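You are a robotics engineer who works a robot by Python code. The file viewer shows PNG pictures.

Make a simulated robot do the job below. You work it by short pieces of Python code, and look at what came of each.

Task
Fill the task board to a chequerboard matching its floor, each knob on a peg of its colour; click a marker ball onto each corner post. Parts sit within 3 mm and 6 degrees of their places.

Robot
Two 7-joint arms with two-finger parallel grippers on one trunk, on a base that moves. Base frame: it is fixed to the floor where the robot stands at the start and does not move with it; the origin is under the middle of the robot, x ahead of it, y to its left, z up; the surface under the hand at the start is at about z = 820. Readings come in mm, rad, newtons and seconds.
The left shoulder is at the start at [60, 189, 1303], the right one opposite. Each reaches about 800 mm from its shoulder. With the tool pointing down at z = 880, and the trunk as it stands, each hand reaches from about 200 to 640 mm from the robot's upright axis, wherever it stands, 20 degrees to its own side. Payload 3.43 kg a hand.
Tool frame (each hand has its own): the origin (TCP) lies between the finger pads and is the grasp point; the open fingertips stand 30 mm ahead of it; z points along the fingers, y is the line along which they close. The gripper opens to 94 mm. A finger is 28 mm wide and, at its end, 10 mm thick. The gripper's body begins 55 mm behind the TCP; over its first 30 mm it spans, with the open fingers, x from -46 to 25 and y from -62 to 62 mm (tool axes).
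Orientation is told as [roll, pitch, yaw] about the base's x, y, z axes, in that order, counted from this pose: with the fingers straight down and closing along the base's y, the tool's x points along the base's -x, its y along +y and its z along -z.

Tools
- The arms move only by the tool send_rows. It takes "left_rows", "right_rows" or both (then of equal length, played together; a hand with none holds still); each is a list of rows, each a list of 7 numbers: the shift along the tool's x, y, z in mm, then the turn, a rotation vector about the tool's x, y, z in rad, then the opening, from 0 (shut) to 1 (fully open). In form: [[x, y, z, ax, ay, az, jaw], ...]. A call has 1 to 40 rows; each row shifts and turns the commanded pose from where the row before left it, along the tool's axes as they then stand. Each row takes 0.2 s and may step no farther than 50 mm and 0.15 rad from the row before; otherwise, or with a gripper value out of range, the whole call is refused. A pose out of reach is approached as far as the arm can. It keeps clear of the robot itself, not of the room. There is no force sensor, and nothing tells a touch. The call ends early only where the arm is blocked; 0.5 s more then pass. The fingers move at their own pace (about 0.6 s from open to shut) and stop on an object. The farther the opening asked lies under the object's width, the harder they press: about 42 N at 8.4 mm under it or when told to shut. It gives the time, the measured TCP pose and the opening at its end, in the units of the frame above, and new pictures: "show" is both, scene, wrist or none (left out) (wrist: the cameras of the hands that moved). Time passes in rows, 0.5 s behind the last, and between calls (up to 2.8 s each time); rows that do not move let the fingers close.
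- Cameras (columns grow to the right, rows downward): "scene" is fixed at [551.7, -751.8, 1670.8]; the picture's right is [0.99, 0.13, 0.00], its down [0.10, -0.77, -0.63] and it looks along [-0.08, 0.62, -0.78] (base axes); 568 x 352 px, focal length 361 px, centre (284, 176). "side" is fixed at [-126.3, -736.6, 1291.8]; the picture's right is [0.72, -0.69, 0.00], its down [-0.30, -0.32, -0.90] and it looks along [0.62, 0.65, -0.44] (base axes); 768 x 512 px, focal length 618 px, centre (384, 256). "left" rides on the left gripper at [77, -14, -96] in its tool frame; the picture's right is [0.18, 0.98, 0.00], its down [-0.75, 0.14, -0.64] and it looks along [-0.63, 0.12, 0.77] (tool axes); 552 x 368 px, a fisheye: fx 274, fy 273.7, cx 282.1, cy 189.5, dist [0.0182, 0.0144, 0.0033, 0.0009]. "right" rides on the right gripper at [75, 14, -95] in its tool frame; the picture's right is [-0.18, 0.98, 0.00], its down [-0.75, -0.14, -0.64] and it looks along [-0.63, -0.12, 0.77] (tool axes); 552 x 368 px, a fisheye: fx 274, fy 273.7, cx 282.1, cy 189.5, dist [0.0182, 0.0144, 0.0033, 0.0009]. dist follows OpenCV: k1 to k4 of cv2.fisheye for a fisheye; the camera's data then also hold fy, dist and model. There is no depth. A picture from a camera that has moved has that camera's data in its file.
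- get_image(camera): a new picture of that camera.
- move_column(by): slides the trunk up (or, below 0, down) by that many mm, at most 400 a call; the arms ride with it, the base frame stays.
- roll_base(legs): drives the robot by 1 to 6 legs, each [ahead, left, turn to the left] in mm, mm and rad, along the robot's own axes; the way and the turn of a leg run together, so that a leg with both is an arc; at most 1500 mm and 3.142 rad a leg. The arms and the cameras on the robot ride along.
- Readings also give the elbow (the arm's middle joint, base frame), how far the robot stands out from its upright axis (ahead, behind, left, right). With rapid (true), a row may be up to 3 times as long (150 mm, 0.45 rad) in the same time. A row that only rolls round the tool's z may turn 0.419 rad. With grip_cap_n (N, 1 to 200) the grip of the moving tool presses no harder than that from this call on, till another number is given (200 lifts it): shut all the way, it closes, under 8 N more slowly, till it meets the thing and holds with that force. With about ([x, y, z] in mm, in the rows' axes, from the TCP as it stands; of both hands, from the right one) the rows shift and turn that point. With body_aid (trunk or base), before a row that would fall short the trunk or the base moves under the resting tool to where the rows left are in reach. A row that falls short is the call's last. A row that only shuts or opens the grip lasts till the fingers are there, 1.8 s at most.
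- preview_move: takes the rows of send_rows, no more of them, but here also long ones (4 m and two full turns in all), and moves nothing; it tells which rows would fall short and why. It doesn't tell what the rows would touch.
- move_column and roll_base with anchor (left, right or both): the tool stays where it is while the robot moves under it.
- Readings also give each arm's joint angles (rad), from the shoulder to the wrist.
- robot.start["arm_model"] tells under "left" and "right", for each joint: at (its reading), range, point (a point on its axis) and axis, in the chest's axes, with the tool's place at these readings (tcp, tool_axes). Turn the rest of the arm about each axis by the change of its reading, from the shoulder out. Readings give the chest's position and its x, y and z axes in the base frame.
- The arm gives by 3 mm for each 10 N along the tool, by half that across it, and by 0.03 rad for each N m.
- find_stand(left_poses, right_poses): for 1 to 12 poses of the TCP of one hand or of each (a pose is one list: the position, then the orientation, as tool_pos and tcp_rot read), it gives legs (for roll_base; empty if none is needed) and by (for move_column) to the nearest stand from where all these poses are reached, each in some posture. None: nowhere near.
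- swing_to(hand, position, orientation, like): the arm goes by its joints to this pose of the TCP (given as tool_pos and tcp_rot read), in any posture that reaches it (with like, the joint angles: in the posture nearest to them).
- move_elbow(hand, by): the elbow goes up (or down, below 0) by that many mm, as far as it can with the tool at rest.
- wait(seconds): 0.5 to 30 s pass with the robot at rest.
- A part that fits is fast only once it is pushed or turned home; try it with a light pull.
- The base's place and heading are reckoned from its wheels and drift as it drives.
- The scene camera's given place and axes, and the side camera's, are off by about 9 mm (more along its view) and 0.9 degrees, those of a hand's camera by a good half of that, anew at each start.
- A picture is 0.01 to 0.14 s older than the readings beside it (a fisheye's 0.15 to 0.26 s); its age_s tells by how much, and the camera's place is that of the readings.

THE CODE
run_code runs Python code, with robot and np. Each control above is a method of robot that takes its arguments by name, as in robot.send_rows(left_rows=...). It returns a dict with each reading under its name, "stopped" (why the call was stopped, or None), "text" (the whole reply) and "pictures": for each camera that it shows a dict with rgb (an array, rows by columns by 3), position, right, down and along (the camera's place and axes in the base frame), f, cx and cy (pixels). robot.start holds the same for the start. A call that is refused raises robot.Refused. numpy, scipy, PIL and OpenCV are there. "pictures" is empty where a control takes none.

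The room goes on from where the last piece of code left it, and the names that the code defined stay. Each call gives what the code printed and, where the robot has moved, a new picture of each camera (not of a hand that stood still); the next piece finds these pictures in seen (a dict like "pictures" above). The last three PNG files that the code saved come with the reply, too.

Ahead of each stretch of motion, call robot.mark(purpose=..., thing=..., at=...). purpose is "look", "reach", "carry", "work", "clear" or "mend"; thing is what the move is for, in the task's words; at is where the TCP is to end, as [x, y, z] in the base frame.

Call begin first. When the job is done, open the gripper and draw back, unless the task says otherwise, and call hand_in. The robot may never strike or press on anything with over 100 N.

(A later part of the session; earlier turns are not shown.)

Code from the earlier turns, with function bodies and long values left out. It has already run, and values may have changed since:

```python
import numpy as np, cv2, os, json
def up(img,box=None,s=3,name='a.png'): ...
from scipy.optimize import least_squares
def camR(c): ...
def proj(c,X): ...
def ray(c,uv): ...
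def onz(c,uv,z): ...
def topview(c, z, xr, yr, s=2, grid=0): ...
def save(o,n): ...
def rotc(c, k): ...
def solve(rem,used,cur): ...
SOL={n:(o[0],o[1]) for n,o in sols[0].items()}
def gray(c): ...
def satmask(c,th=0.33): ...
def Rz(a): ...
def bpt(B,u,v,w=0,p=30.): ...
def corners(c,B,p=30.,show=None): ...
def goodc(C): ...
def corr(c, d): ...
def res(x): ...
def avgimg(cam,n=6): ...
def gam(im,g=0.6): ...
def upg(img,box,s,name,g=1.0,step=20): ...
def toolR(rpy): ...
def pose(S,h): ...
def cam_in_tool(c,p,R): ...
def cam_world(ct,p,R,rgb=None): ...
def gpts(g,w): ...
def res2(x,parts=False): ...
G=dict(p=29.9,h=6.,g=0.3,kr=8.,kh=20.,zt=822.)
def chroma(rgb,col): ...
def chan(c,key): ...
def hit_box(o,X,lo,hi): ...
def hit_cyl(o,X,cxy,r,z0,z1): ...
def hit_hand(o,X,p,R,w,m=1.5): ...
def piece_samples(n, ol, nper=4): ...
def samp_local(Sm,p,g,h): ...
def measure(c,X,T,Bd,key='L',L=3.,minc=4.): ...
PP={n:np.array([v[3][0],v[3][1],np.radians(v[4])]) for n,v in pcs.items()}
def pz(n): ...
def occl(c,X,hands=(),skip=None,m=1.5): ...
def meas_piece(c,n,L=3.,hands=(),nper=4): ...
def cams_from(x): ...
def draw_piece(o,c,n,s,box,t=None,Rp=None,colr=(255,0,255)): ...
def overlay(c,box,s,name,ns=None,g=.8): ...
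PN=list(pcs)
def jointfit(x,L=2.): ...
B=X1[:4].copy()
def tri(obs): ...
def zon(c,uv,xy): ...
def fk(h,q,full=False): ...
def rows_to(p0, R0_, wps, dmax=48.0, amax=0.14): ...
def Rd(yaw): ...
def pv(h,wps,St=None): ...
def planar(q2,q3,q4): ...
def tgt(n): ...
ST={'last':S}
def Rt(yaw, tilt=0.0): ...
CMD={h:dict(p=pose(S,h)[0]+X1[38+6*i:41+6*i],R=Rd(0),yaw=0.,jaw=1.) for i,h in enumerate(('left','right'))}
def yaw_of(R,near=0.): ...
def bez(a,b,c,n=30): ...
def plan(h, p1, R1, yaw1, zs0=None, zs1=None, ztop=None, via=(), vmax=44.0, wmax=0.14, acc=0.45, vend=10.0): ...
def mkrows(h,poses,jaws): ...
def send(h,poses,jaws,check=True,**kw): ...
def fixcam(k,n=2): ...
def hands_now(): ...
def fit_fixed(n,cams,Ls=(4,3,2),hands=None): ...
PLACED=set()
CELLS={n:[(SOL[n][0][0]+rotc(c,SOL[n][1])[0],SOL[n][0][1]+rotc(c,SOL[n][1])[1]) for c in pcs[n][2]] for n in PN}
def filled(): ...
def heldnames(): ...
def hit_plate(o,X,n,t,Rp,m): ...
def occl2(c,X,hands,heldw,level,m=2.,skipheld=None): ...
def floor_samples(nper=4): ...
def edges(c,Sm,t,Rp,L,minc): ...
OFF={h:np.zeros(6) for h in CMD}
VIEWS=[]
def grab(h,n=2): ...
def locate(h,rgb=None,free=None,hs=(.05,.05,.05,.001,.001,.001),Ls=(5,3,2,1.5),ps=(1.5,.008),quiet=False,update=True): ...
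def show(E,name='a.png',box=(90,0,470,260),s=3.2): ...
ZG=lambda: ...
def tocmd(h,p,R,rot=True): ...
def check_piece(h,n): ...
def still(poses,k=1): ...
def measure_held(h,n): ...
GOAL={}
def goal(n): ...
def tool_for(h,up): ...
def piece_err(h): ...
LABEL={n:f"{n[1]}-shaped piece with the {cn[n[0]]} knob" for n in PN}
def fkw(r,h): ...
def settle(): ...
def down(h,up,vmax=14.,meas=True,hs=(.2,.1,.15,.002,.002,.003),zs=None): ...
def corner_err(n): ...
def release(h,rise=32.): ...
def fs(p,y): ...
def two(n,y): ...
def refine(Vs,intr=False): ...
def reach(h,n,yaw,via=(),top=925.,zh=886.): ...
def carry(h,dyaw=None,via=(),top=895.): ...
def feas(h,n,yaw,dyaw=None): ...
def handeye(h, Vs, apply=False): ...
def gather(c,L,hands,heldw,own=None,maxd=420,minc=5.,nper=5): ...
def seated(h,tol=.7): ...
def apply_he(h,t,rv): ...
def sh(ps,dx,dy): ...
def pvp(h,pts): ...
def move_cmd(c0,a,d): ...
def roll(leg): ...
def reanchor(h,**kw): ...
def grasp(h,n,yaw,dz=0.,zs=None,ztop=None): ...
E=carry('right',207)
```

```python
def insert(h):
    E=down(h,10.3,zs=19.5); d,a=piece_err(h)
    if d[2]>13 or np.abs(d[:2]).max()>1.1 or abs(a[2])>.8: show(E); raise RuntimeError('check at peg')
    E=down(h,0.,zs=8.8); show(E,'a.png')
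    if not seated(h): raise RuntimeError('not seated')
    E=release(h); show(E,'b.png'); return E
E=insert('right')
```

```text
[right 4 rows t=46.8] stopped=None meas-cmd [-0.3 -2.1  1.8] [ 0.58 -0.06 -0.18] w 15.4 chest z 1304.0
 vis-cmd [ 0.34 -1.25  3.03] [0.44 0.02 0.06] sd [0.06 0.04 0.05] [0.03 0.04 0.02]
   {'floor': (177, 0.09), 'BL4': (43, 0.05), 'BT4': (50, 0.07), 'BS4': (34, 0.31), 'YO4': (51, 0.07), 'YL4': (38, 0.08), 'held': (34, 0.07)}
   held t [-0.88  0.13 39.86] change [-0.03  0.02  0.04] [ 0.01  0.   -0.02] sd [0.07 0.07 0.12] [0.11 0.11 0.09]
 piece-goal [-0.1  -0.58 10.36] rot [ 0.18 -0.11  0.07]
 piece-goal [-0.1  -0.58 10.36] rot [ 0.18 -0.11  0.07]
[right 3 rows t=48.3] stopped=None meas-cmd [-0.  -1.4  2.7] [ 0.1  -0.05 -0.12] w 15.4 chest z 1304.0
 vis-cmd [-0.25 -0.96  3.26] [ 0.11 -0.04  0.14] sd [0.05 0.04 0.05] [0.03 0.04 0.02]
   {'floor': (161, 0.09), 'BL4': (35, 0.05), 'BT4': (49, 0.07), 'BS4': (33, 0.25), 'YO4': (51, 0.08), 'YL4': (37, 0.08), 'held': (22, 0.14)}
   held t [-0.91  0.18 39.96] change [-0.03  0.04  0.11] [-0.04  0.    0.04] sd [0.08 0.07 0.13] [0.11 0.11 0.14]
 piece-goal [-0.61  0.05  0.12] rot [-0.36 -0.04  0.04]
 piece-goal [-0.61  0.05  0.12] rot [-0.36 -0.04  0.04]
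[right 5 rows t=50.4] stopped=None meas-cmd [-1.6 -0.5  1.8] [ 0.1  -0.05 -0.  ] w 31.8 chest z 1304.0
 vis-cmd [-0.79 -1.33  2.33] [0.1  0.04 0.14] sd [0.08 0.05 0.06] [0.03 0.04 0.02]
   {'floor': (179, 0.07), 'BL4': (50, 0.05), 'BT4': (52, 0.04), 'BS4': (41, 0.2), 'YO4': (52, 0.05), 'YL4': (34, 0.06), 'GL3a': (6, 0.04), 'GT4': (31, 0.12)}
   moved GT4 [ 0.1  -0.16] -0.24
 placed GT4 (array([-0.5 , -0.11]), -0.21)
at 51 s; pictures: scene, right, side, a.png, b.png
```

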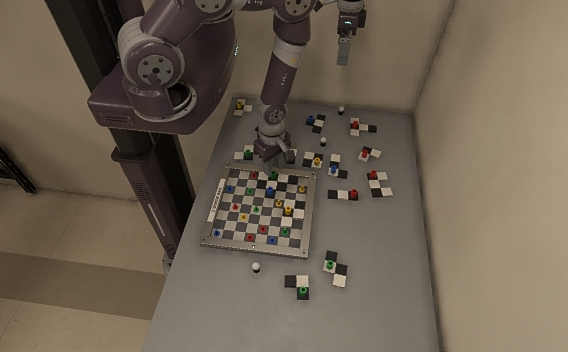

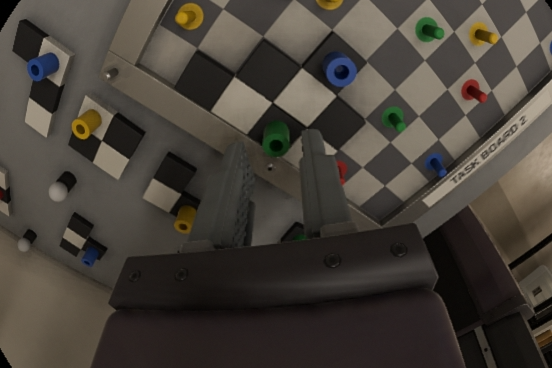

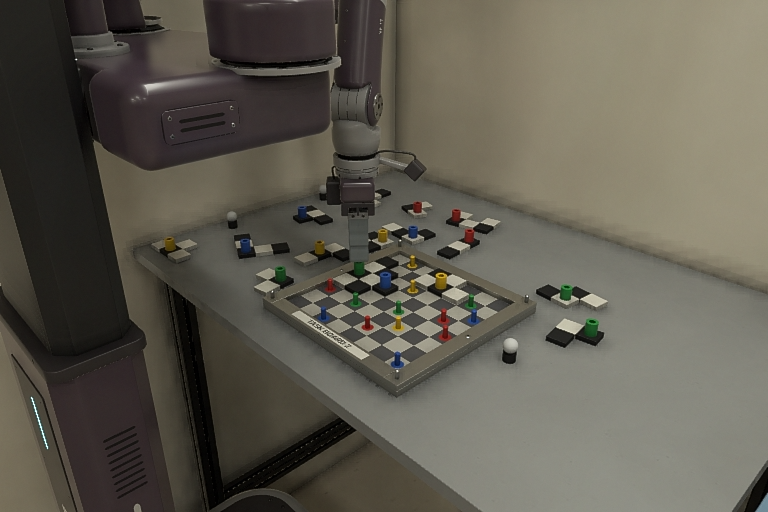

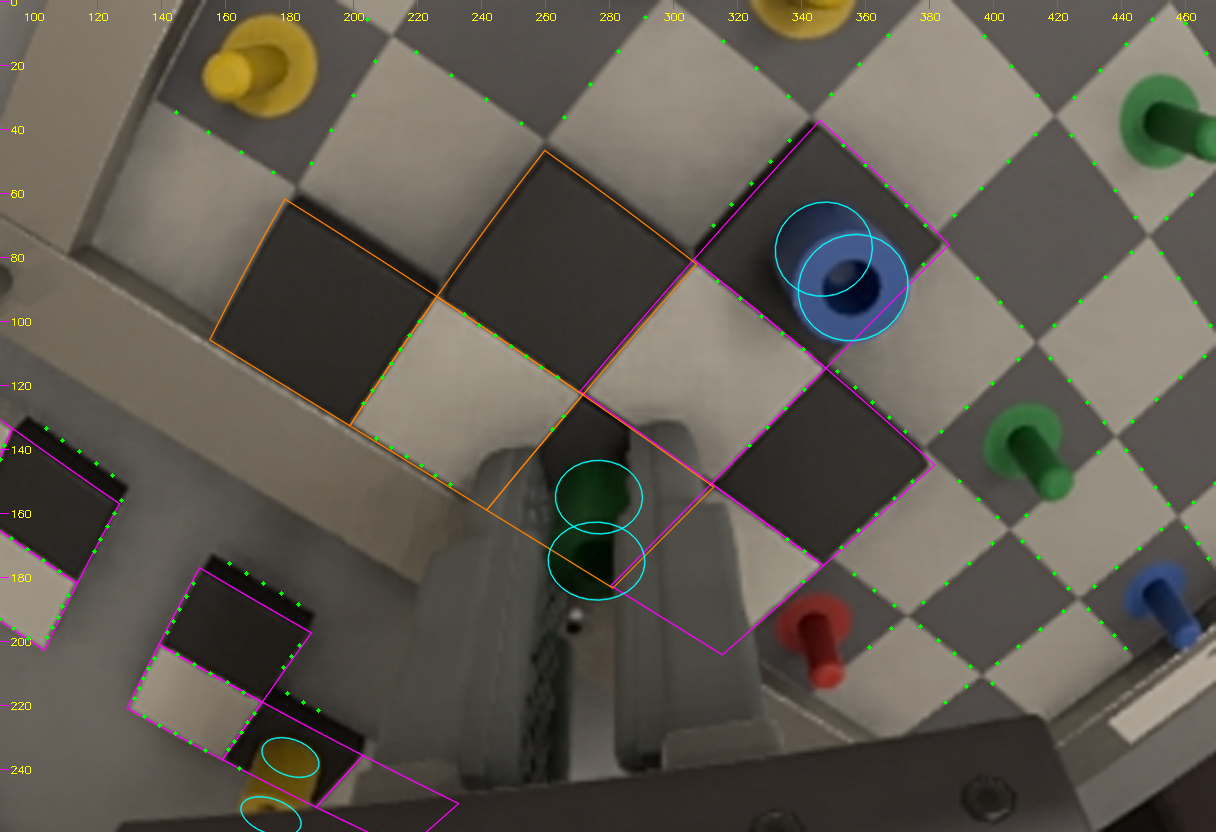

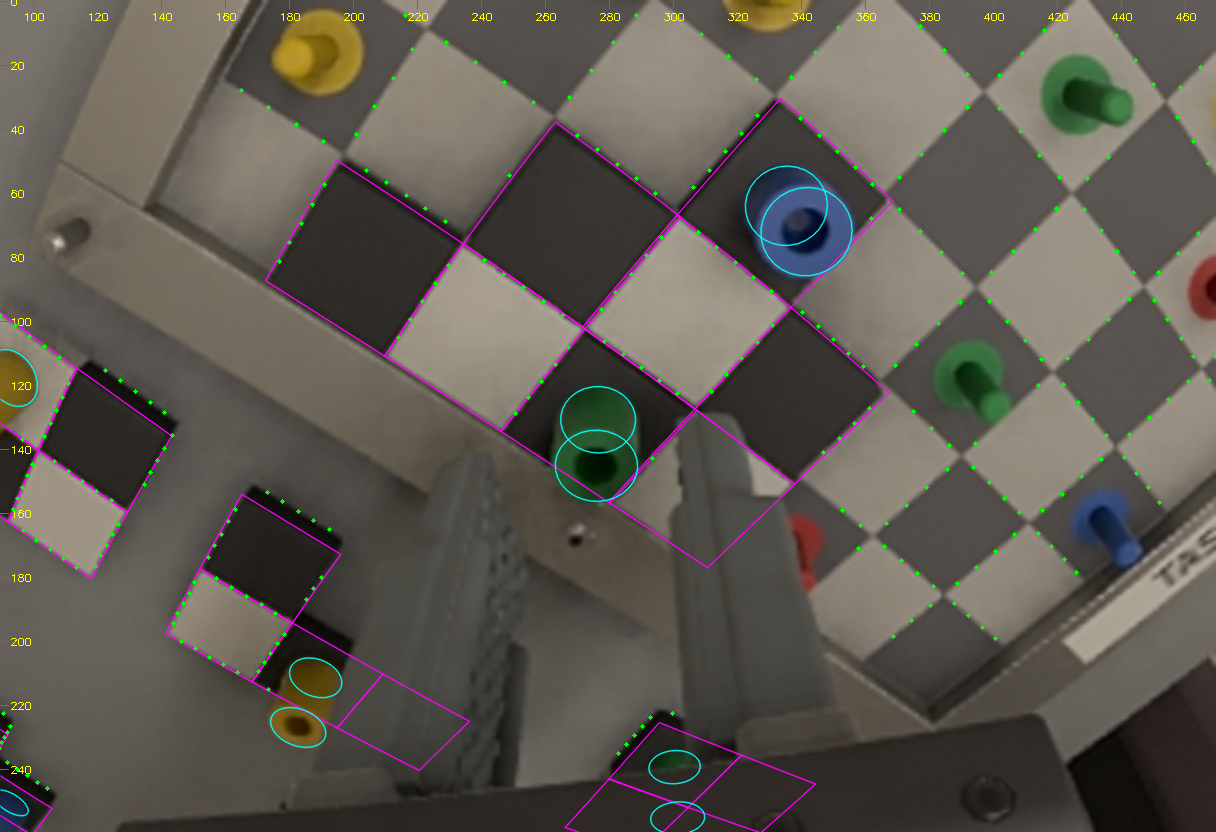

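```python
def fetch(h,n,yaw,dyaw=None,via=(),via2=()):
    assert feas(h,n,yaw,dyaw)
    reach(h,n,yaw,via=via); E=grasp(h,n,yaw); show(E,'c.png'); return carry(h,dyaw,via=via2)
E=fetch('right','RI3',105)
E=insert('right')
```

```text
RI3 105 every row is in reach
[right 9 rows t=53.2] stopped=None meas-cmd [-0.9 -0.4  1.1] [ 0.22  0.25 -0.01] w 31.8 chest z 1303.6
 vis-cmd [-2.26 -0.    1.68] [0.21 0.07 0.13] sd [0.22 0.24 0.16] [0.1  0.06 0.06]
   {'floor': (22, 0.06), 'RU5': (50, 0.06), 'RI3': (34, 0.1), 'BL4': (7, 0.04), 'BS4': (19, 0.04), 'YP5': (36, 0.15), 'GT4': (33, 0.31)}
   moved RI3 [-0.06  0.26] 0.13
 knob in tool [ 1.53 -1.09 65.55]
[right 5 rows t=55.3] stopped=None meas-cmd [-2.  -1.7  0.3] [0.26 0.32 0.04] w 15.5 chest z 1303.6
 vis-cmd [-2.09 -0.72  0.9 ] [0.38 0.1  0.08] sd [0.28 0.2  0.15] [0.09 0.05 0.07]
   {'floor': (19, 0.05), 'RU5': (55, 0.07), 'RI3': (29, 0.08), 'YP5': (14, 0.15), 'GL3a': (26, 0.09), 'GT4': (30, 0.35)}
   moved RI3 [0.04 0.13] 0.41
 held [-0.73 -0.08 39.22] tilt [-0.17 -0.02]
[right 16 rows t=59.3] stopped=None meas-cmd [-0.1 -0.7  1.5] [ 0.1   0.16 -0.17] w 15.5 chest z 1303.8
 vis-cmd [-1.24 -0.1   2.41] [ 0.04  0.26 -0.04] sd [0.06 0.05 0.09] [0.03 0.04 0.02]
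   {'floor': (166, 0.1), 'BL4': (9, 0.09), 'BS4': (53, 0.25), 'YO4': (50, 0.08), 'YL4': (23, 0.11), 'YP5': (22, 0.41), 'GT4': (29, 0.1), 'GL3b': (43, 0.08), 'held': (17, 0.05)}
   held t [-0.66 -0.09 39.37] change [ 0.07 -0.01  0.15] [0.01 0.03 0.03] sd [0.21 0.08 0.23] [0.15 0.17 0.18]
 piece-goal [ 0.66  0.36 24.36] rot [-0.35  0.19 -0.15]
[right 4 rows t=60.9] stopped=None meas-cmd [-1.1 -0.4  0.1] [ 0.35 -0.06 -0.31] w 15.5 chest z 1303.8
 vis-cmd [-1.11 -0.32  1.08] [ 0.23  0.06 -0.14] sd [0.05 0.04 0.08] [0.03 0.04 0.02]
   {'floor': (153, 0.1), 'BL4': (7, 0.09), 'BS4': (52, 0.3), 'YO4': (50, 0.09), 'YL4': (15, 0.09), 'YP5': (15, 0.24), 'GT4': (27, 0.23), 'GL3b': (29, 0.13), 'held': (18, 0.04)}
   held t [-0.64 -0.08 39.37] change [0.02 0.01 0.  ] [-0.01  0.    0.01] sd [0.14 0.06 0.13] [0.1  0.11 0.14]
 piece-goal [ 0.24 -0.09  8.97] rot [ 0.2  -0.19 -0.11]
 piece-goal [ 0.24 -0.09  8.97] rot [ 0.2  -0.19 -0.11]
[right 3 rows t=62.3] stopped=None meas-cmd [-0.6 -2.5 -0.4] [ 0.17  0.2  -0.14] w 15.5 chest z 1303.8
 vis-cmd [-1.13 -0.65  1.55] [0.18 0.21 0.04] sd [0.05 0.04 0.08] [0.03 0.04 0.02]
   {'floor': (140, 0.1), 'BL4': (6, 0.1), 'BS4': (52, 0.28), 'YO4': (46, 0.06), 'YL4': (11, 0.04), 'YP5': (10, 0.54), 'GT4': (24, 0.14), 'GL3b': (24, 0.09), 'held': (10, 0.03)}
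   held t [-0.67 -0.09 39.37] change [-0.04 -0.01 -0.  ] [-0.    0.01  0.02] sd [0.14 0.06 0.14] [0.11 0.11 0.15]
 piece-goal [-0.08 -0.36  0.48] rot [-0.05  0.15  0.16]
 piece-goal [-0.08 -0.36  0.48] rot [-0.05  0.15  0.16]
[right 5 rows t=64.4] stopped=None meas-cmd [-0.2 -2.3  1.3] [ 0.17  0.2  -0.14] w 32.4 chest z 1303.8
 vis-cmd [-0.65 -0.82  1.69] [0.23 0.29 0.07] sd [0.06 0.05 0.08] [0.03 0.04 0.02]
   {'floor': (182, 0.1), 'RI3': (36, 0.07), 'BL4': (9, 0.13), 'BS4': (53, 0.28), 'YO4': (49, 0.08), 'YL4': (29, 0.05), 'YP5': (27, 0.18), 'GT4': (29, 0.12), 'GL3b': (38, 0.08)}
   moved RI3 [-0.38  0.5 ] 0.13
 placed RI3 (array([-0.46,  0.15]), 0.3)
at 65 s; pictures: scene, right, side, c.png, a.png, b.png
```

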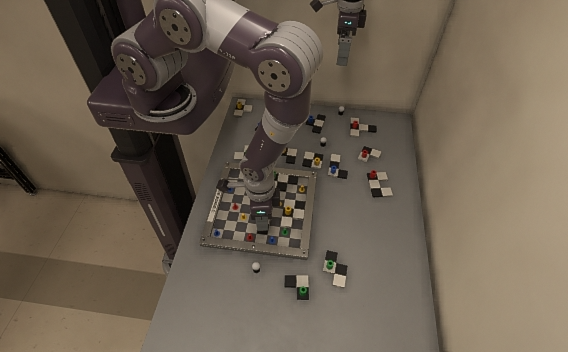

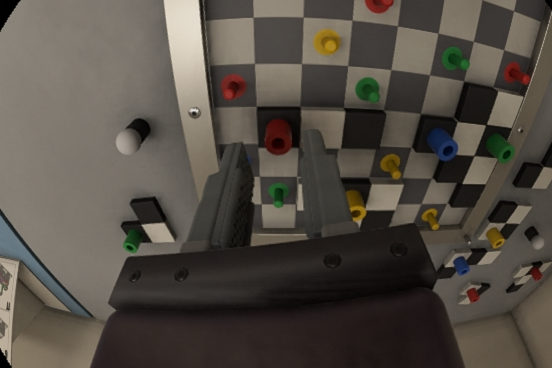

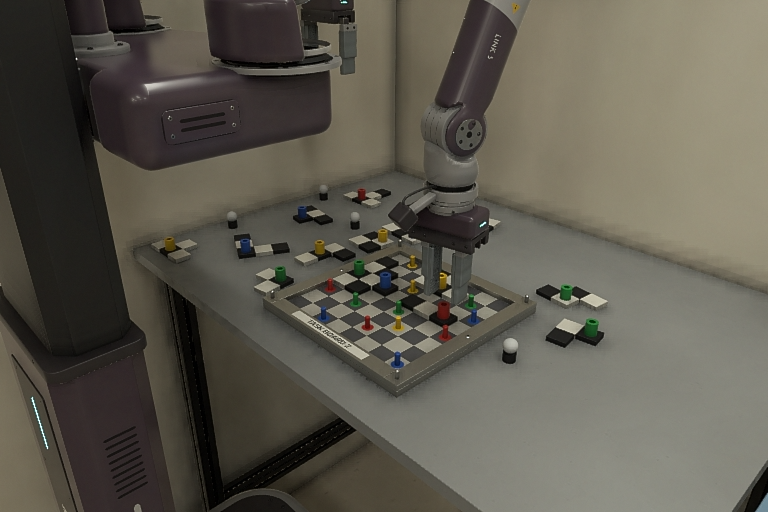

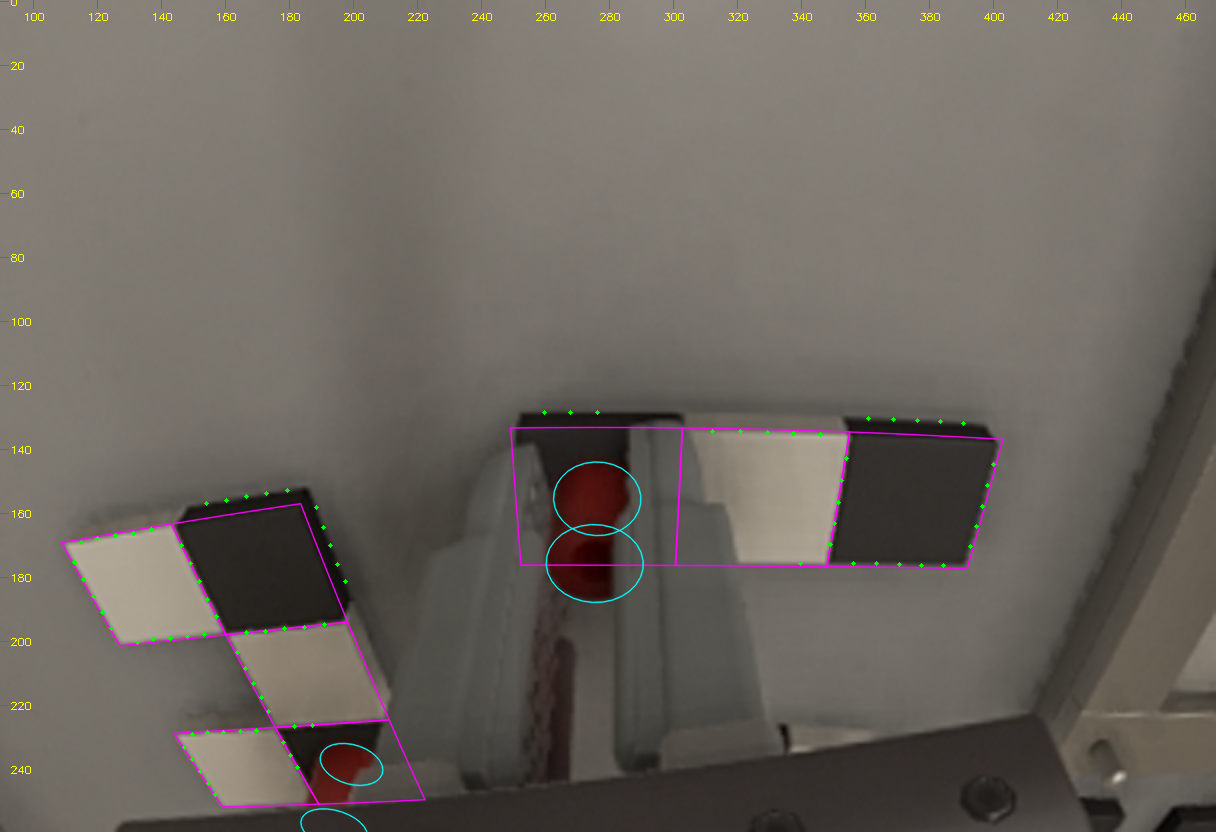

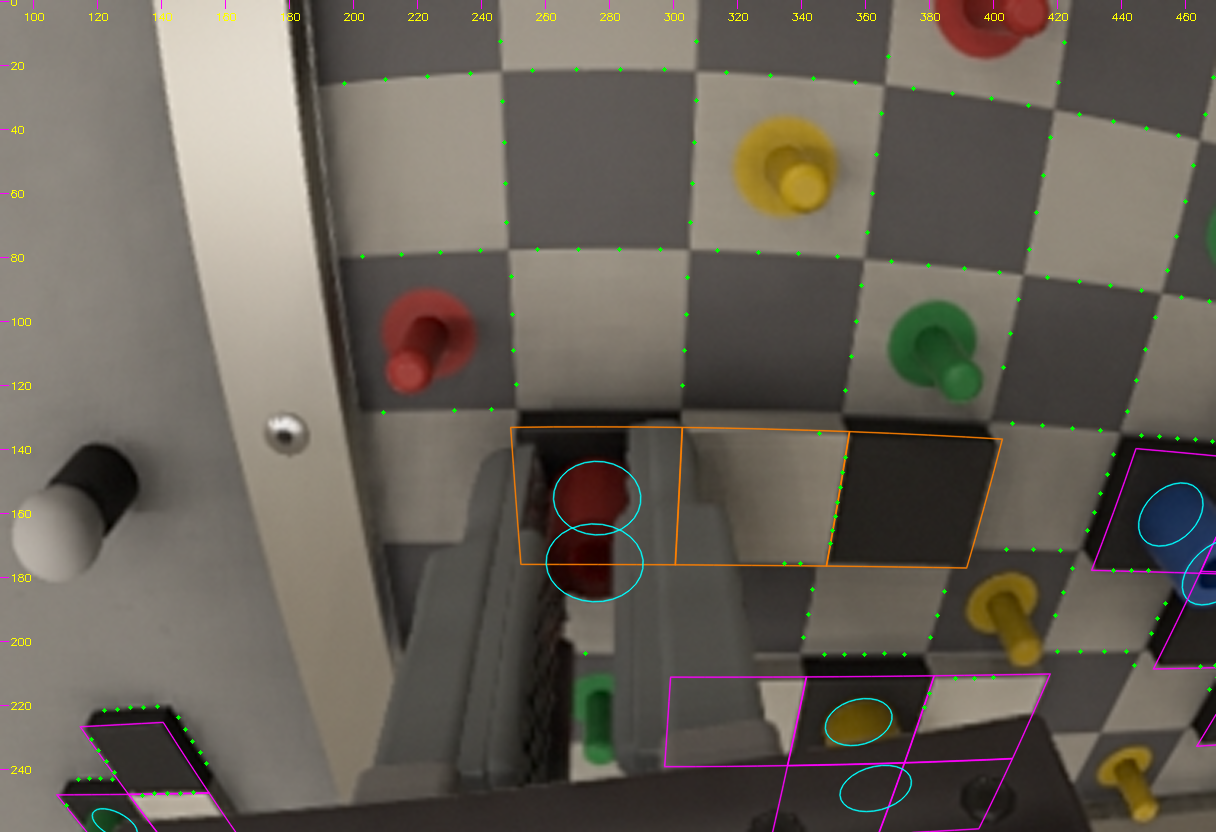

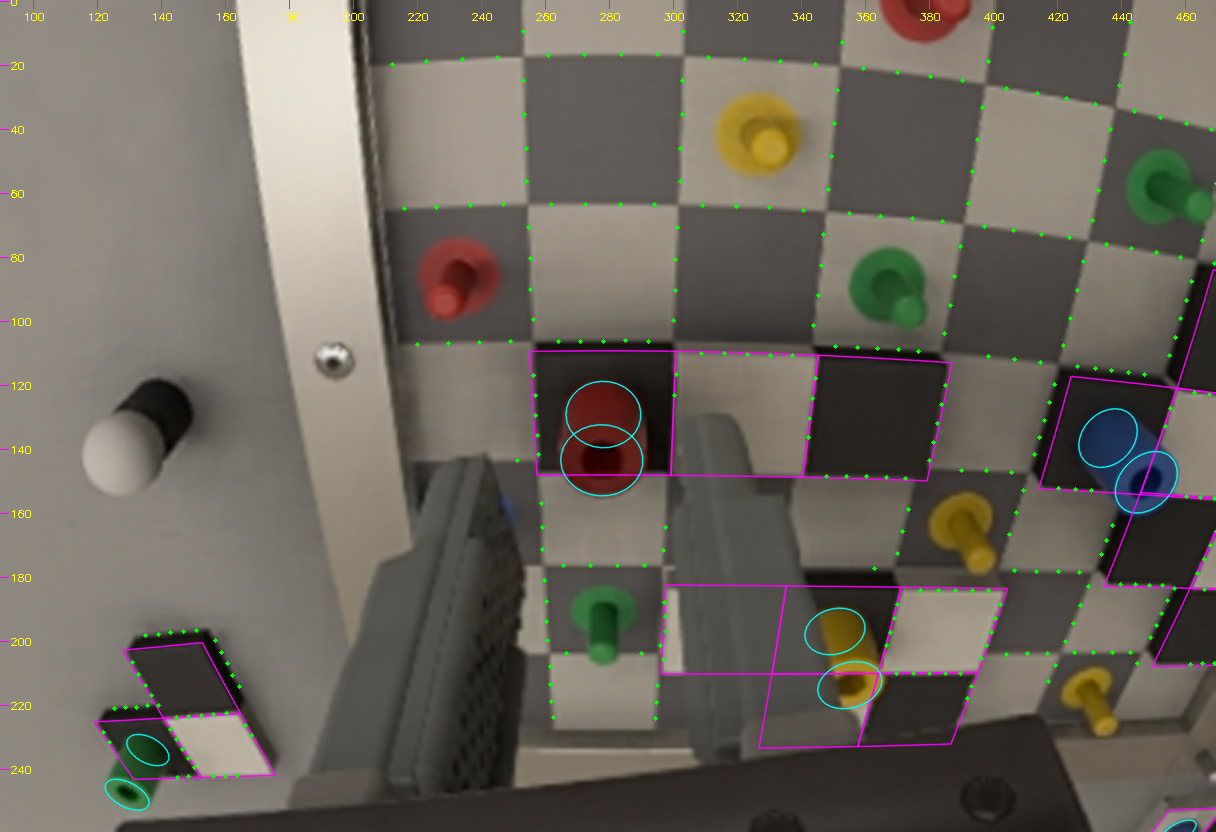

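```python
_g2=gather
def gather(c,L,hands,heldw,own=None,maxd=420,minc=5.,nper=6):
    M=_g2(c,L,hands,heldw,own,maxd,minc,nper)
    for n in list(M):
        if n in PLACED:
            k=M[n][0][:,9]; s=(k==0)|(k==1)|(k==3)
            if s.sum()>=4: M[n]=tuple(a[s] for a in M[n])
            else: del M[n]
    return M
def isplaced(E,n): return n in PLACED and np.abs(E['PP'][n][:2]-PP[n][:2]).max()<3
def rebundle(nv=14):
    Vs=[E for E in VIEWS if 'floor' in E['M'] or any(isplaced(E,n) for n in E['PP'])]
    Vs=[E for E in Vs if any(isplaced(E,n) for n in E['PP']) and 'held' not in E][-nv:]
    ns=sorted(PLACED); obs=[]
    for i,E in enumerate(Vs):
        for k,m in E['M'].items():
            s=np.ones(len(m[0]),bool)
            if k!='floor' and isplaced(E,k): kk=m[0][:,9]; s=(kk==0)|(kk==1)|(kk==3)
            if s.sum()<3: continue
            XL=samp_local(m[0][s],G['p'],G['g'],G['h'])
            if k=='floor': obs.append((i,None,XL@Rz(B[3]).T+B[:3],m[1][s],m[2][s],.25))
            elif isplaced(E,k): obs.append((i,ns.index(k),XL,m[1][s],m[2][s],.25))
            else: q=E['PP'][k]; obs.append((i,None,XL@Rz(q[2]).T+np.r_[q[:2],G['zt']],m[1][s],m[2][s],.5))
    nV=len(Vs); Q0=np.array([PP[n] for n in ns])
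    def f(y):
        cs=[corr({a:b for a,b in E['cam'].items() if a not in('rgb','_ch')},y[6*i:6*i+6]) for i,E in enumerate(Vs)]; Q=y[6*nV:].reshape(-1,3); r=[]
        for i,j,X,uv,nn,s in obs:
            if j is not None: X=X@Rz(Q[j,2]).T+np.r_[Q[j,:2],B[2]]
            r.append(((proj(cs[i],X)-uv)*nn).sum(1)/s)
        return np.r_[np.concatenate(r),((Q-Q0)/[.25,.25,.005]).ravel(),(y[:6*nV].reshape(-1,6)/[.5,.5,.5,.003,.003,.003]).ravel()]
    rr=least_squares(f,np.r_[np.zeros(6*nV),Q0.ravel()],x_scale='jac',loss='soft_l1',max_nfev=8)
    for j,n in enumerate(ns): PP[n]=rr.x[6*nV+3*j:6*nV+3*j+3].copy()
    print({n:(list(map(float,corner_err(n)[0])),corner_err(n)[1]) for n in ns})
OWN={c:n for n in PN for c in CELLS[n]}
def dev(n):
    (d,a)=corner_err(n); return np.r_[d@Rz(B[3])[:2,:2],np.radians(a)]
def gaps(n,x):
    out=[]; k0=np.array([3.5-SOL[n][0][0],3.5-SOL[n][0][1]])*G['p']
    disp=lambda x,k,P:x[:2]+x[2]*np.array([-(P-k)[1],(P-k)[0]])
    for r,q in CELLS[n]:
        for dr,dq in((1,0),(-1,0),(0,1),(0,-1)):
            o=OWN.get((r+dr,q+dq))
            if o==n: continue
            d=np.array([-dr,-dq],float); t=np.array([-d[1],d[0]])
            for s in(-.5,.5):
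                P=(np.array([3.5-r,3.5-q])+d*.5+t*s)*G['p']; g=G['g']-disp(x,k0,P)@d
                if o is None: g+=.3
                elif o in PLACED: g+=G['g']+disp(dev(o),np.array([3.5-SOL[o][0][0],3.5-SOL[o][0][1]])*G['p'],P)@d
                else: g+=G['g']
                out.append(g)
    return np.array(out)
def aim(n):
    from scipy.optimize import minimize
    sc=np.array([1,1,.02])
    r=minimize(lambda u:np.log(np.exp(-gaps(n,u*sc)/.2).sum()+4*np.exp(-(.9-np.hypot(np.hypot(u[0],u[1]),.05))/.2)),np.zeros(3),method='Nelder-Mead',options=dict(initial_simplex=np.r_[np.zeros((1,3)),np.eye(3)*.2]))
    x=r.x*sc; GOAL[n]=np.r_[Rz(B[3])[:2,:2]@x[:2],x[2]]; print(' aim',n,x[:2].round(2),np.degrees(x[2]).round(2),'least gap',gaps(n,x).min().round(2))
rebundle(); aim('RU5'); aim('GS4')
```

```text
{'BS4': ([0.21, 0.11], 0.13), 'GT4': ([-0.57, 0.13], 0.05), 'RI3': ([-0.67, 0.18], 0.33), 'YP5': ([0.39, 0.16], 0.03)}
 aim RU5 [ 0.03 -0.02] 0.11 least gap 0.84
 aim GS4 [-0.31  0.02] 0.09 least gap 0.33
at 65 s; pictures: none, as the robot has not moved
```

```python
E=fetch('right','RU5',45); show(E,'a.png');
```

```text
RU5 45 every row is in reach
[right 12 rows t=67.9] stopped=None meas-cmd [ 1.8 -2.1 -1.8] [ 0.11  0.17 -0.12] w 32.4 chest z 1303.2
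 vis-cmd [-0.08 -1.04 -0.58] [-0.07  0.21 -0.03] sd [0.27 0.27 0.16] [0.07 0.09 0.09]
   {'RT5': (51, 0.07), 'RL3': (43, 0.08), 'RU5': (73, 0.08), 'BL4': (53, 0.08), 'YO4': (8, 0.04)}
   moved RU5 [ 0.27 -0.16] 0.1
 knob in tool [-0.01  0.55 63.93]
[right 5 rows t=70.0] stopped=None meas-cmd [0.2 0.1 0.1] [ 0.34  0.37 -0.34] w 15.1 chest z 1303.2
 vis-cmd [-1.23 -1.2   0.73] [ 0.07  0.43 -0.13] sd [0.25 0.26 0.16] [0.07 0.08 0.09]
   {'RT5': (49, 0.1), 'RL3': (33, 0.06), 'RU5': (56, 0.1), 'BL4': (55, 0.07), 'YO4': (6, 0.03)}
   moved RU5 [-0.46  0.6 ] 0.17
 held [-1.08 -0.13 41.31] tilt [0.06 0.25]
[right 17 rows t=74.4] stopped=None meas-cmd [-1.4 -3.1  1. ] [ 0.13  0.02 -0.12] w 15.1 chest z 1300.7
 vis-cmd [-1.62 -1.65  2.8 ] [ 0.08 -0.01  0.08] sd [0.14 0.17 0.15] [0.08 0.07 0.04]
   {'floor': (34, 0.07), 'BL4': (46, 0.07), 'BS4': (12, 0.12), 'YO4': (67, 0.07), 'YL4': (55, 0.07), 'GL3a': (10, 0.07), 'GT4': (13, 0.13), 'held': (42, 0.25)}
   held t [-1.56 -0.23 41.37] change [-0.48 -0.1   0.06] [-0.15  0.17 -0.13] sd [0.11 0.09 0.21] [0.14 0.16 0.13]
 piece-goal [ 0.11 -0.9  25.01] rot [ 0.24 -0.47  0.34]
at 75 s; pictures: scene, right, side, c.png, a.png
```

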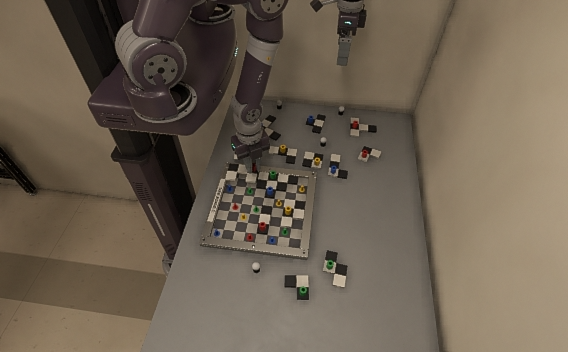

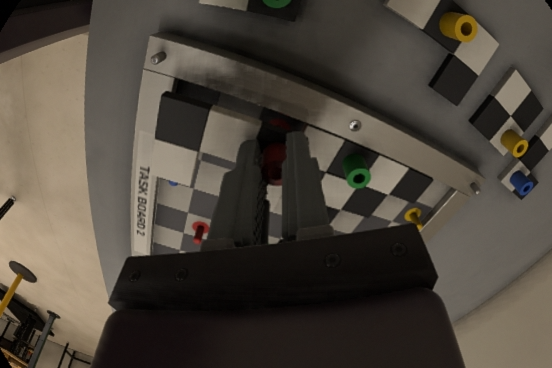

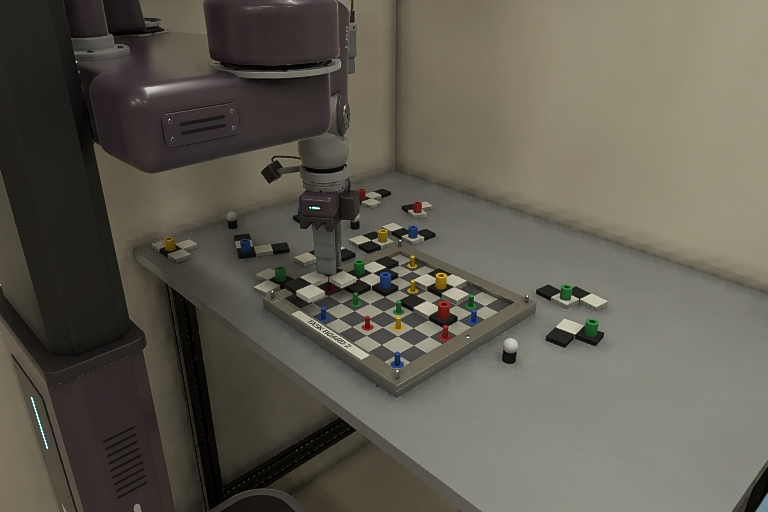

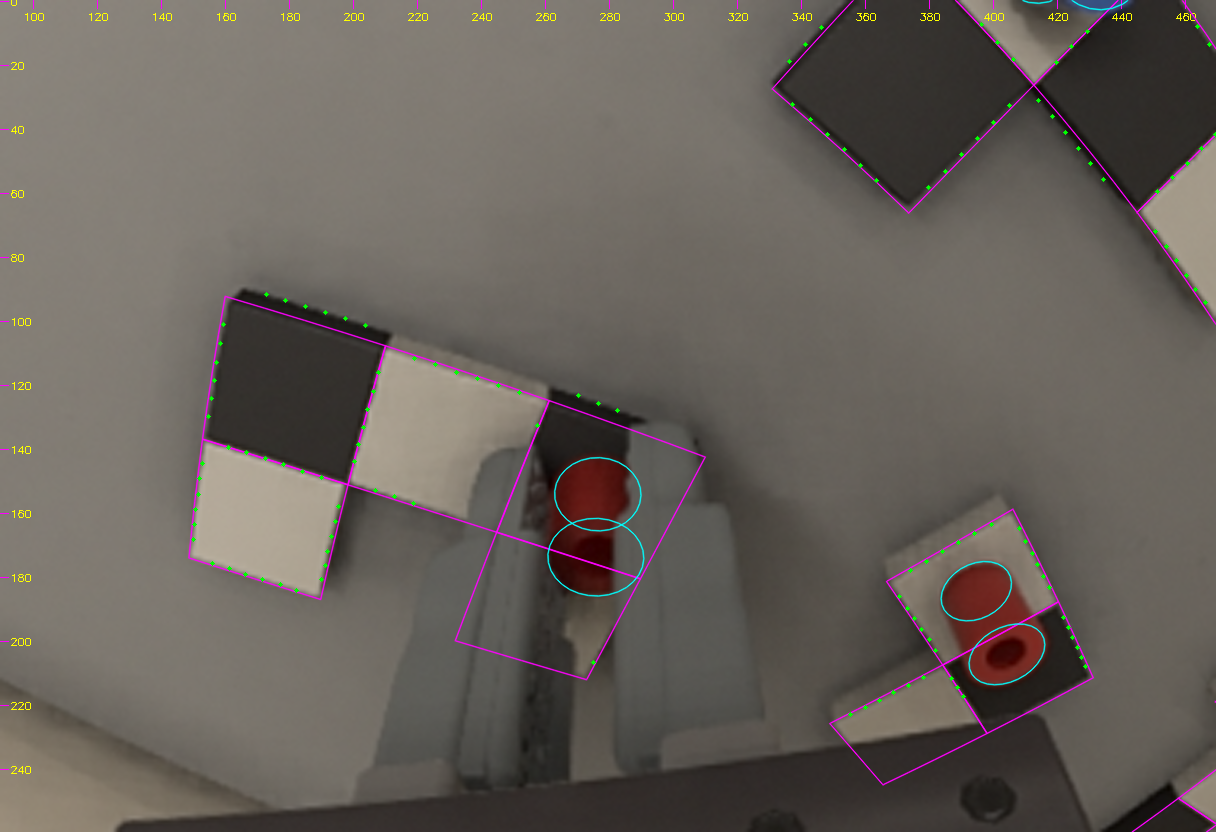

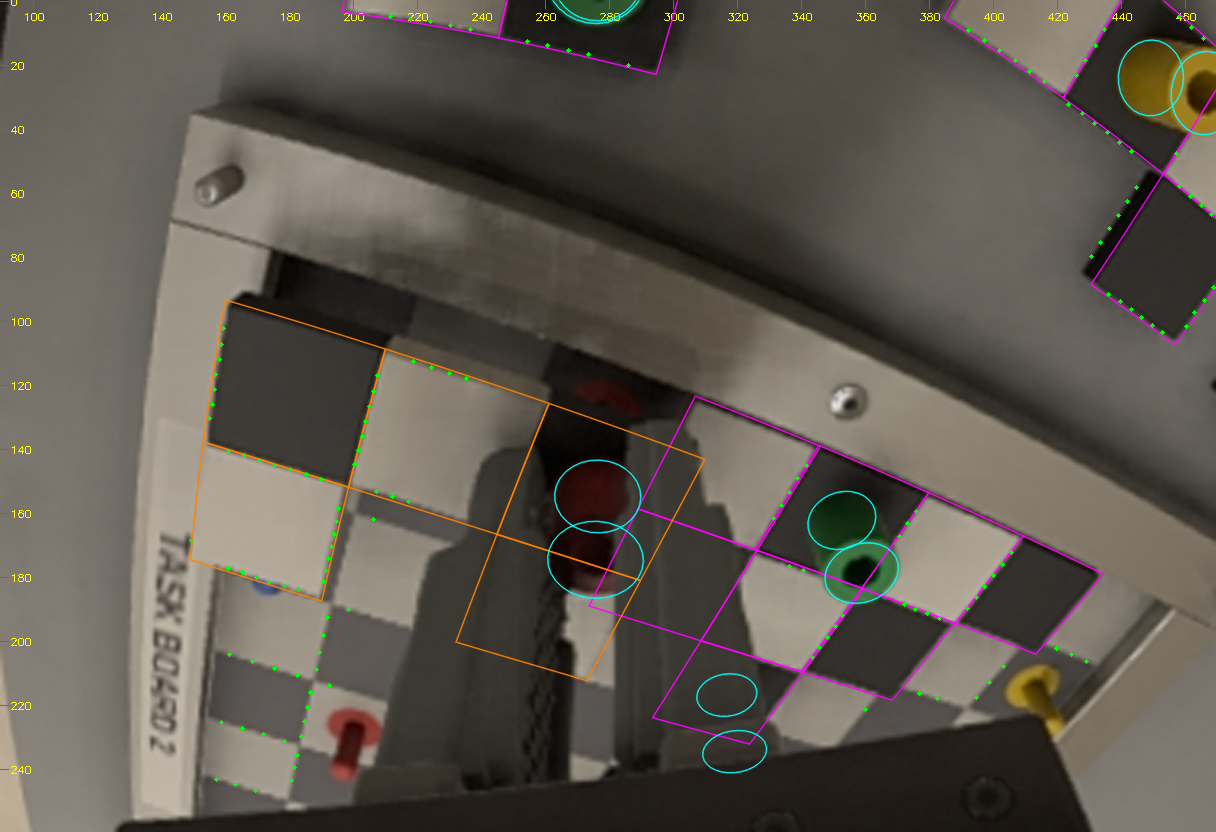

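```python
E0=E
E=locate('right',rgb=E0['cam']['rgb'],hs=(.6,.2,.5,.02,.02,.01),Ls=(2,1.5),update=False)
m=E['M']['held']; n_,t_,R_=E['held']
X=(samp_local(m[0],G['p'],G['g'],G['h'])@R_.T+t_)@E['R'].T+E['p']
e=((proj(E['cam'],X)-m[1])*m[2]).sum(1)
print(np.c_[m[0][:,[0,1,9]],e].round(2).T)
a=upg(VIEWS[-2]['cam']['rgb'],(140,80,300,200),4.5,None,.8); b=upg(E0['cam']['rgb'],(140,80,300,200),4.5,None,.8)
save(np.hstack([a,b]),'a.png')
```

```text
vis-cmd [-1.64 -1.65  2.79] [ 0.08 -0.01  0.09] sd [0.14 0.17 0.15] [0.08 0.07 0.04]
   {'floor': (34, 0.07), 'BL4': (46, 0.07), 'BS4': (12, 0.12), 'YO4': (67, 0.07), 'YL4': (55, 0.07), 'GL3a': (10, 0.07), 'GT4': (13, 0.12), 'held': (43, 0.17)}
   held t [-1.61 -0.32 41.75] change [-0.04 -0.09  0.37] [-0.01  0.68  0.04] sd [0.14 0.13 0.38] [0.26 0.35 0.17]
[[-0.5  -0.5  -0.5  -0.5   0.5   0.5   0.5  -0.32 -0.21 -0.11  0.    0.11  0.21  0.32 -0.32 -0.21 -0.11  0.    0.11  0.21  0.32  0.5   0.5   0.5   0.5   0.5
   0.5   0.5   1.5   1.5   1.5   1.5   1.5   1.5   1.5   1.32  1.32  1.21  1.11  1.    0.89  0.79  0.68]
 [-1.   -1.11 -1.21 -1.32 -1.32 -1.21 -1.11 -1.5  -1.5  -1.5  -1.5  -1.5  -1.5  -1.5  -2.5  -2.5  -2.5  -2.5  -2.5  -2.5  -2.5  -1.68 -1.79 -1.89 -2.   -2.11
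  -2.21 -2.32 -2.32 -2.21 -2.11 -2.   -1.89 -1.79 -1.68 -2.5  -1.5  -1.5  -1.5  -1.5  -1.5  -1.5  -1.5 ]
 [ 3.    3.    3.    3.    1.    1.    1.    0.    0.    0.    0.    0.    0.    0.    2.    2.    2.    2.    2.    2.    2.    0.    0.    0.    0.    0.
   0.    0.    1.    1.    1.    1.    1.    1.    1.    1.    3.    3.    3.    3.    3.    3.    3.  ]
 [ 0.09  0.09 -0.02  0.01 -0.42 -0.44 -0.51  0.14  0.04  0.09  0.05 -0.15 -0.1  -0.11  0.04  0.18  0.26  0.04  0.27  0.22 -0.03 -0.2  -0.28 -0.12 -0.28 -0.23
  -0.25 -0.38 -0.06 -0.06 -0.08 -0.02  0.22 -0.21 -0.33  1.11 -0.08 -0.08 -0.27 -0.14  0.05 -0.29 -0.55]]
at 75 s; pictures: a.png
```

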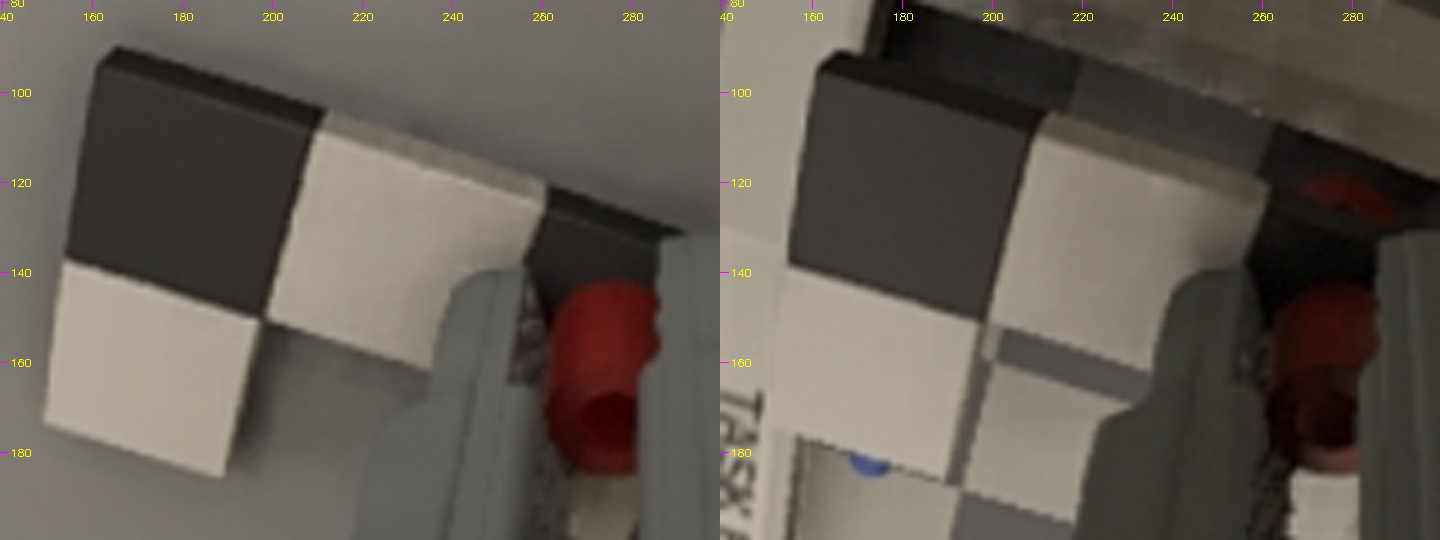

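```python
E=locate('right',rgb=E0['cam']['rgb'],hs=(.4,.1,.3,.005,.006,.005),Ls=(2,1.5)); piece_err('right')
E=insert('right')
```

```text
vis-cmd [-1.64 -1.65  2.79] [ 0.08 -0.01  0.09] sd [0.14 0.17 0.15] [0.08 0.07 0.04]
   {'floor': (34, 0.07), 'BL4': (46, 0.07), 'BS4': (12, 0.12), 'YO4': (67, 0.07), 'YL4': (55, 0.07), 'GL3a': (10, 0.07), 'GT4': (13, 0.12), 'held': (43, 0.15)}
   held t [-1.6  -0.27 41.47] change [-0.03 -0.04  0.1 ] [-0.15  0.32  0.01] sd [0.11 0.08 0.21] [0.17 0.24 0.14]
 piece-goal [ 0.08 -0.95 24.9 ] rot [ 0.59 -0.42  0.33]
[right 4 rows t=75.9] stopped=None meas-cmd [-1.1 -2.2  1.7] [ 0.06  0.19 -0.31] w 15.1 chest z 1300.7
 vis-cmd [-0.77 -1.72  1.74] [ 0.06  0.16 -0.1 ] sd [0.12 0.17 0.14] [0.09 0.08 0.04]
   {'floor': (25, 0.09), 'BL4': (31, 0.06), 'BS4': (11, 0.08), 'YO4': (57, 0.06), 'YL4': (55, 0.07), 'GL3a': (12, 0.05), 'GT4': (13, 0.15), 'held': (44, 0.2)}
   held t [-1.54 -0.26 41.47] change [ 0.05  0.01 -0.01] [ 0.11 -0.05 -0.02] sd [0.09 0.07 0.12] [0.09 0.11 0.11]
 piece-goal [ 0.72 -0.02  9.26] rot [-0.11  0.23 -0.17]
 piece-goal [ 0.72 -0.02  9.26] rot [-0.11  0.23 -0.17]
[right 3 rows t=77.3] stopped=None meas-cmd [ 0.1 -1.6  1.4] [-0.12 -0.1  -0.07] w 15.1 chest z 1301.4
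 vis-cmd [-0.84 -1.66  2.58] [-0.14 -0.05  0.14] sd [0.11 0.16 0.13] [0.09 0.07 0.05]
   {'floor': (24, 0.08), 'BL4': (26, 0.05), 'BS4': (10, 0.08), 'YO4': (52, 0.05), 'YL4': (56, 0.05), 'GL3a': (11, 0.05), 'GT4': (12, 0.14), 'held': (46, 0.15)}
   held t [-1.5  -0.24 41.49] change [0.05 0.02 0.03] [ 0.03  0.   -0.11] sd [0.09 0.06 0.12] [0.09 0.11 0.1 ]
 piece-goal [ 0.07 -0.04  0.83] rot [-0.22 -0.18  0.35]
 piece-goal [ 0.07 -0.04  0.83] rot [-0.22 -0.18  0.35]
Traceback (most recent call last):
  File "code42", line 3, in <module>
    E=insert('right')
  File "code37", line 6, in insert
    if not seated(h): raise RuntimeError('not seated')
                      ^^^^^^^^^^^^^^^^^^^^^^^^^^^^^^^^
RuntimeError: not seated
at 78 s; pictures: scene, right, side, a.png
```

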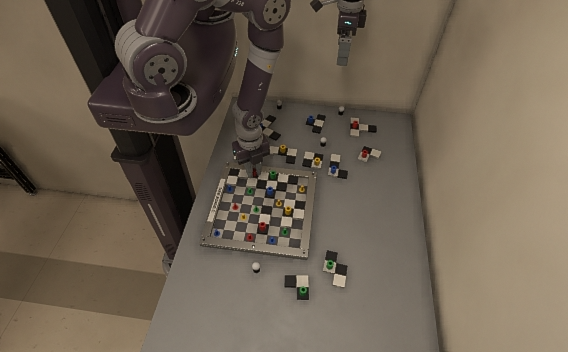

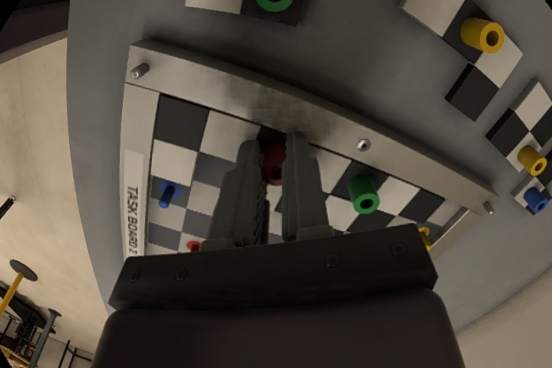

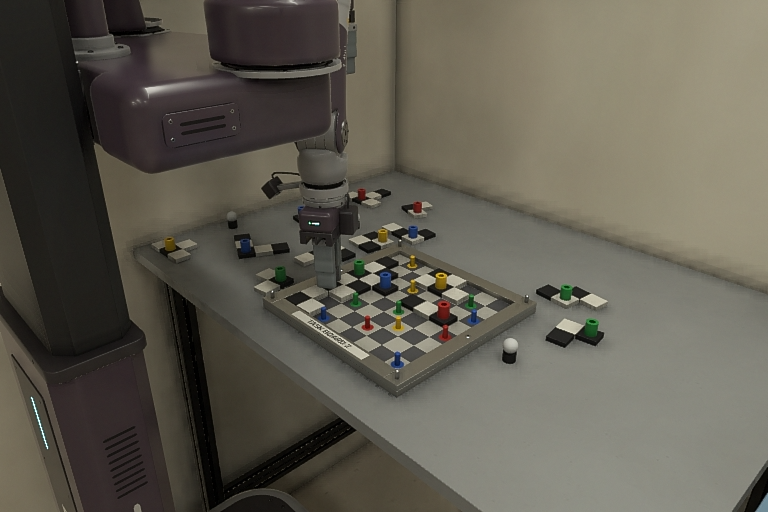

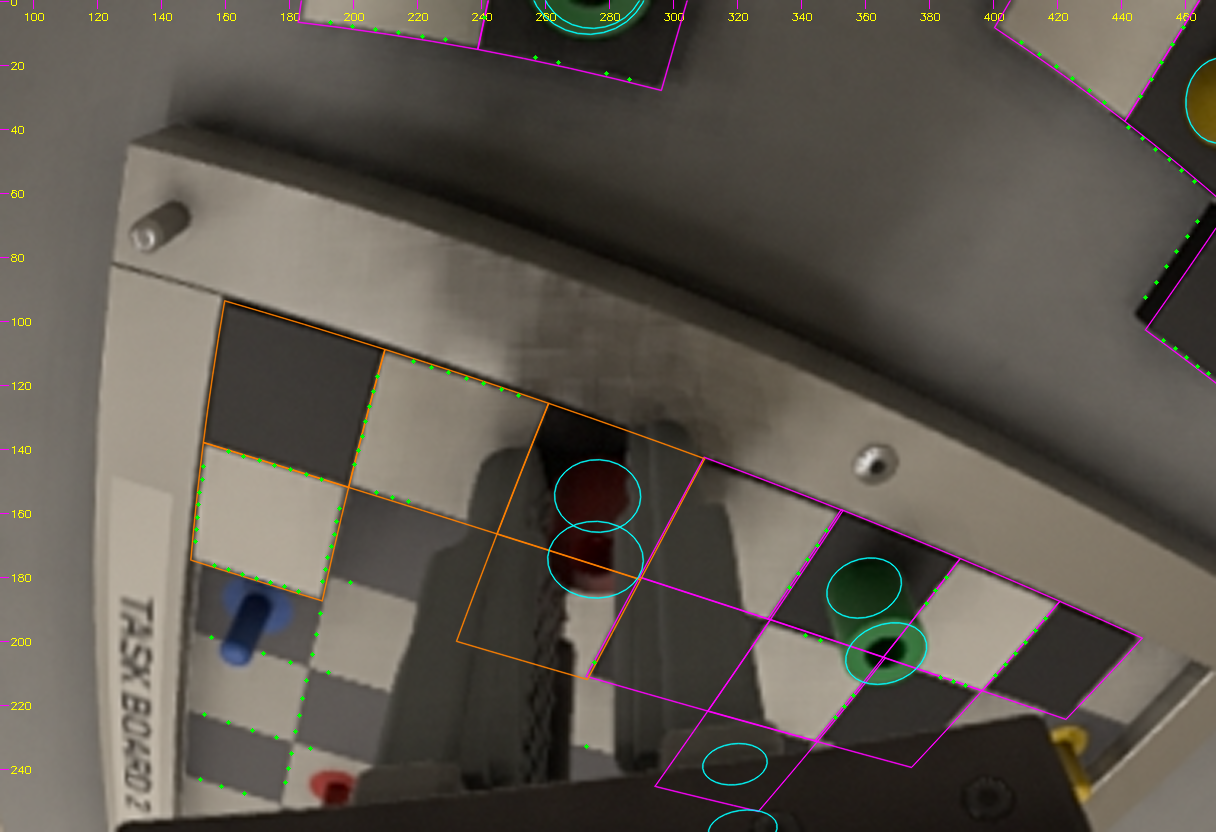

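```python
def seated(h,tol=.8):
    d,a=piece_err(h)
    return abs(d[2])<1.0 and np.abs(d[:2]).max()<tol and abs(a[2])<.5 and np.abs(a[:2]).max()<.9
E=down('right',0.)
if seated('right'):
    E=release('right'); show(E,'b.png'); rebundle()
```

```text
[right 1 rows t=78.2] stopped=None meas-cmd [-0.  -1.6  1.7] [-0.07 -0.17 -0.12] w 15.1 chest z 1301.4
 vis-cmd [-0.94 -1.71  2.85] [-0.09 -0.13 -0.01] sd [0.11 0.17 0.13] [0.09 0.07 0.04]
   {'floor': (22, 0.09), 'BL4': (24, 0.08), 'BS4': (10, 0.06), 'YO4': (52, 0.06), 'YL4': (55, 0.08), 'GL3a': (12, 0.05), 'GT4': (12, 0.16), 'held': (46, 0.16)}
   held t [-1.56 -0.28 41.51] change [-0.06 -0.03  0.01] [-0.04  0.03 -0.07] sd [0.09 0.06 0.12] [0.09 0.11 0.1 ]
 piece-goal [-0.04 -0.09  0.26] rot [ 0.09 -0.1  -0.08]
 piece-goal [-0.04 -0.09  0.26] rot [ 0.09 -0.1  -0.08]
[right 5 rows t=80.5] stopped=None meas-cmd [-1.1 -1.   1.7] [ 0.11  0.08 -0.17] w 32.3 chest z 1300.7
 vis-cmd [-0.77 -0.61  2.33] [ 0.04  0.02 -0.06] sd [0.13 0.2  0.17] [0.08 0.06 0.05]
   {'floor': (36, 0.08), 'RU5': (43, 0.17), 'BL4': (49, 0.06), 'BS4': (4, 0.06), 'YO4': (66, 0.06), 'YL4': (55, 0.07), 'GL3a': (13, 0.09), 'GT4': (13, 0.12)}
   moved RU5 [-0.16  0.35] 0.0
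 placed RU5 (array([-0.18,  0.24]), 0.03)
{'BS4': ([0.24, 0.11], 0.16), 'GT4': ([-0.51, 0.12], -0.0), 'RI3': ([-0.7, 0.18], 0.29), 'RU5': ([-0.21, 0.32], 0.08), 'YP5': ([0.38, 0.16], 0.03)}
at 81 s; pictures: scene, right, side, b.png
```

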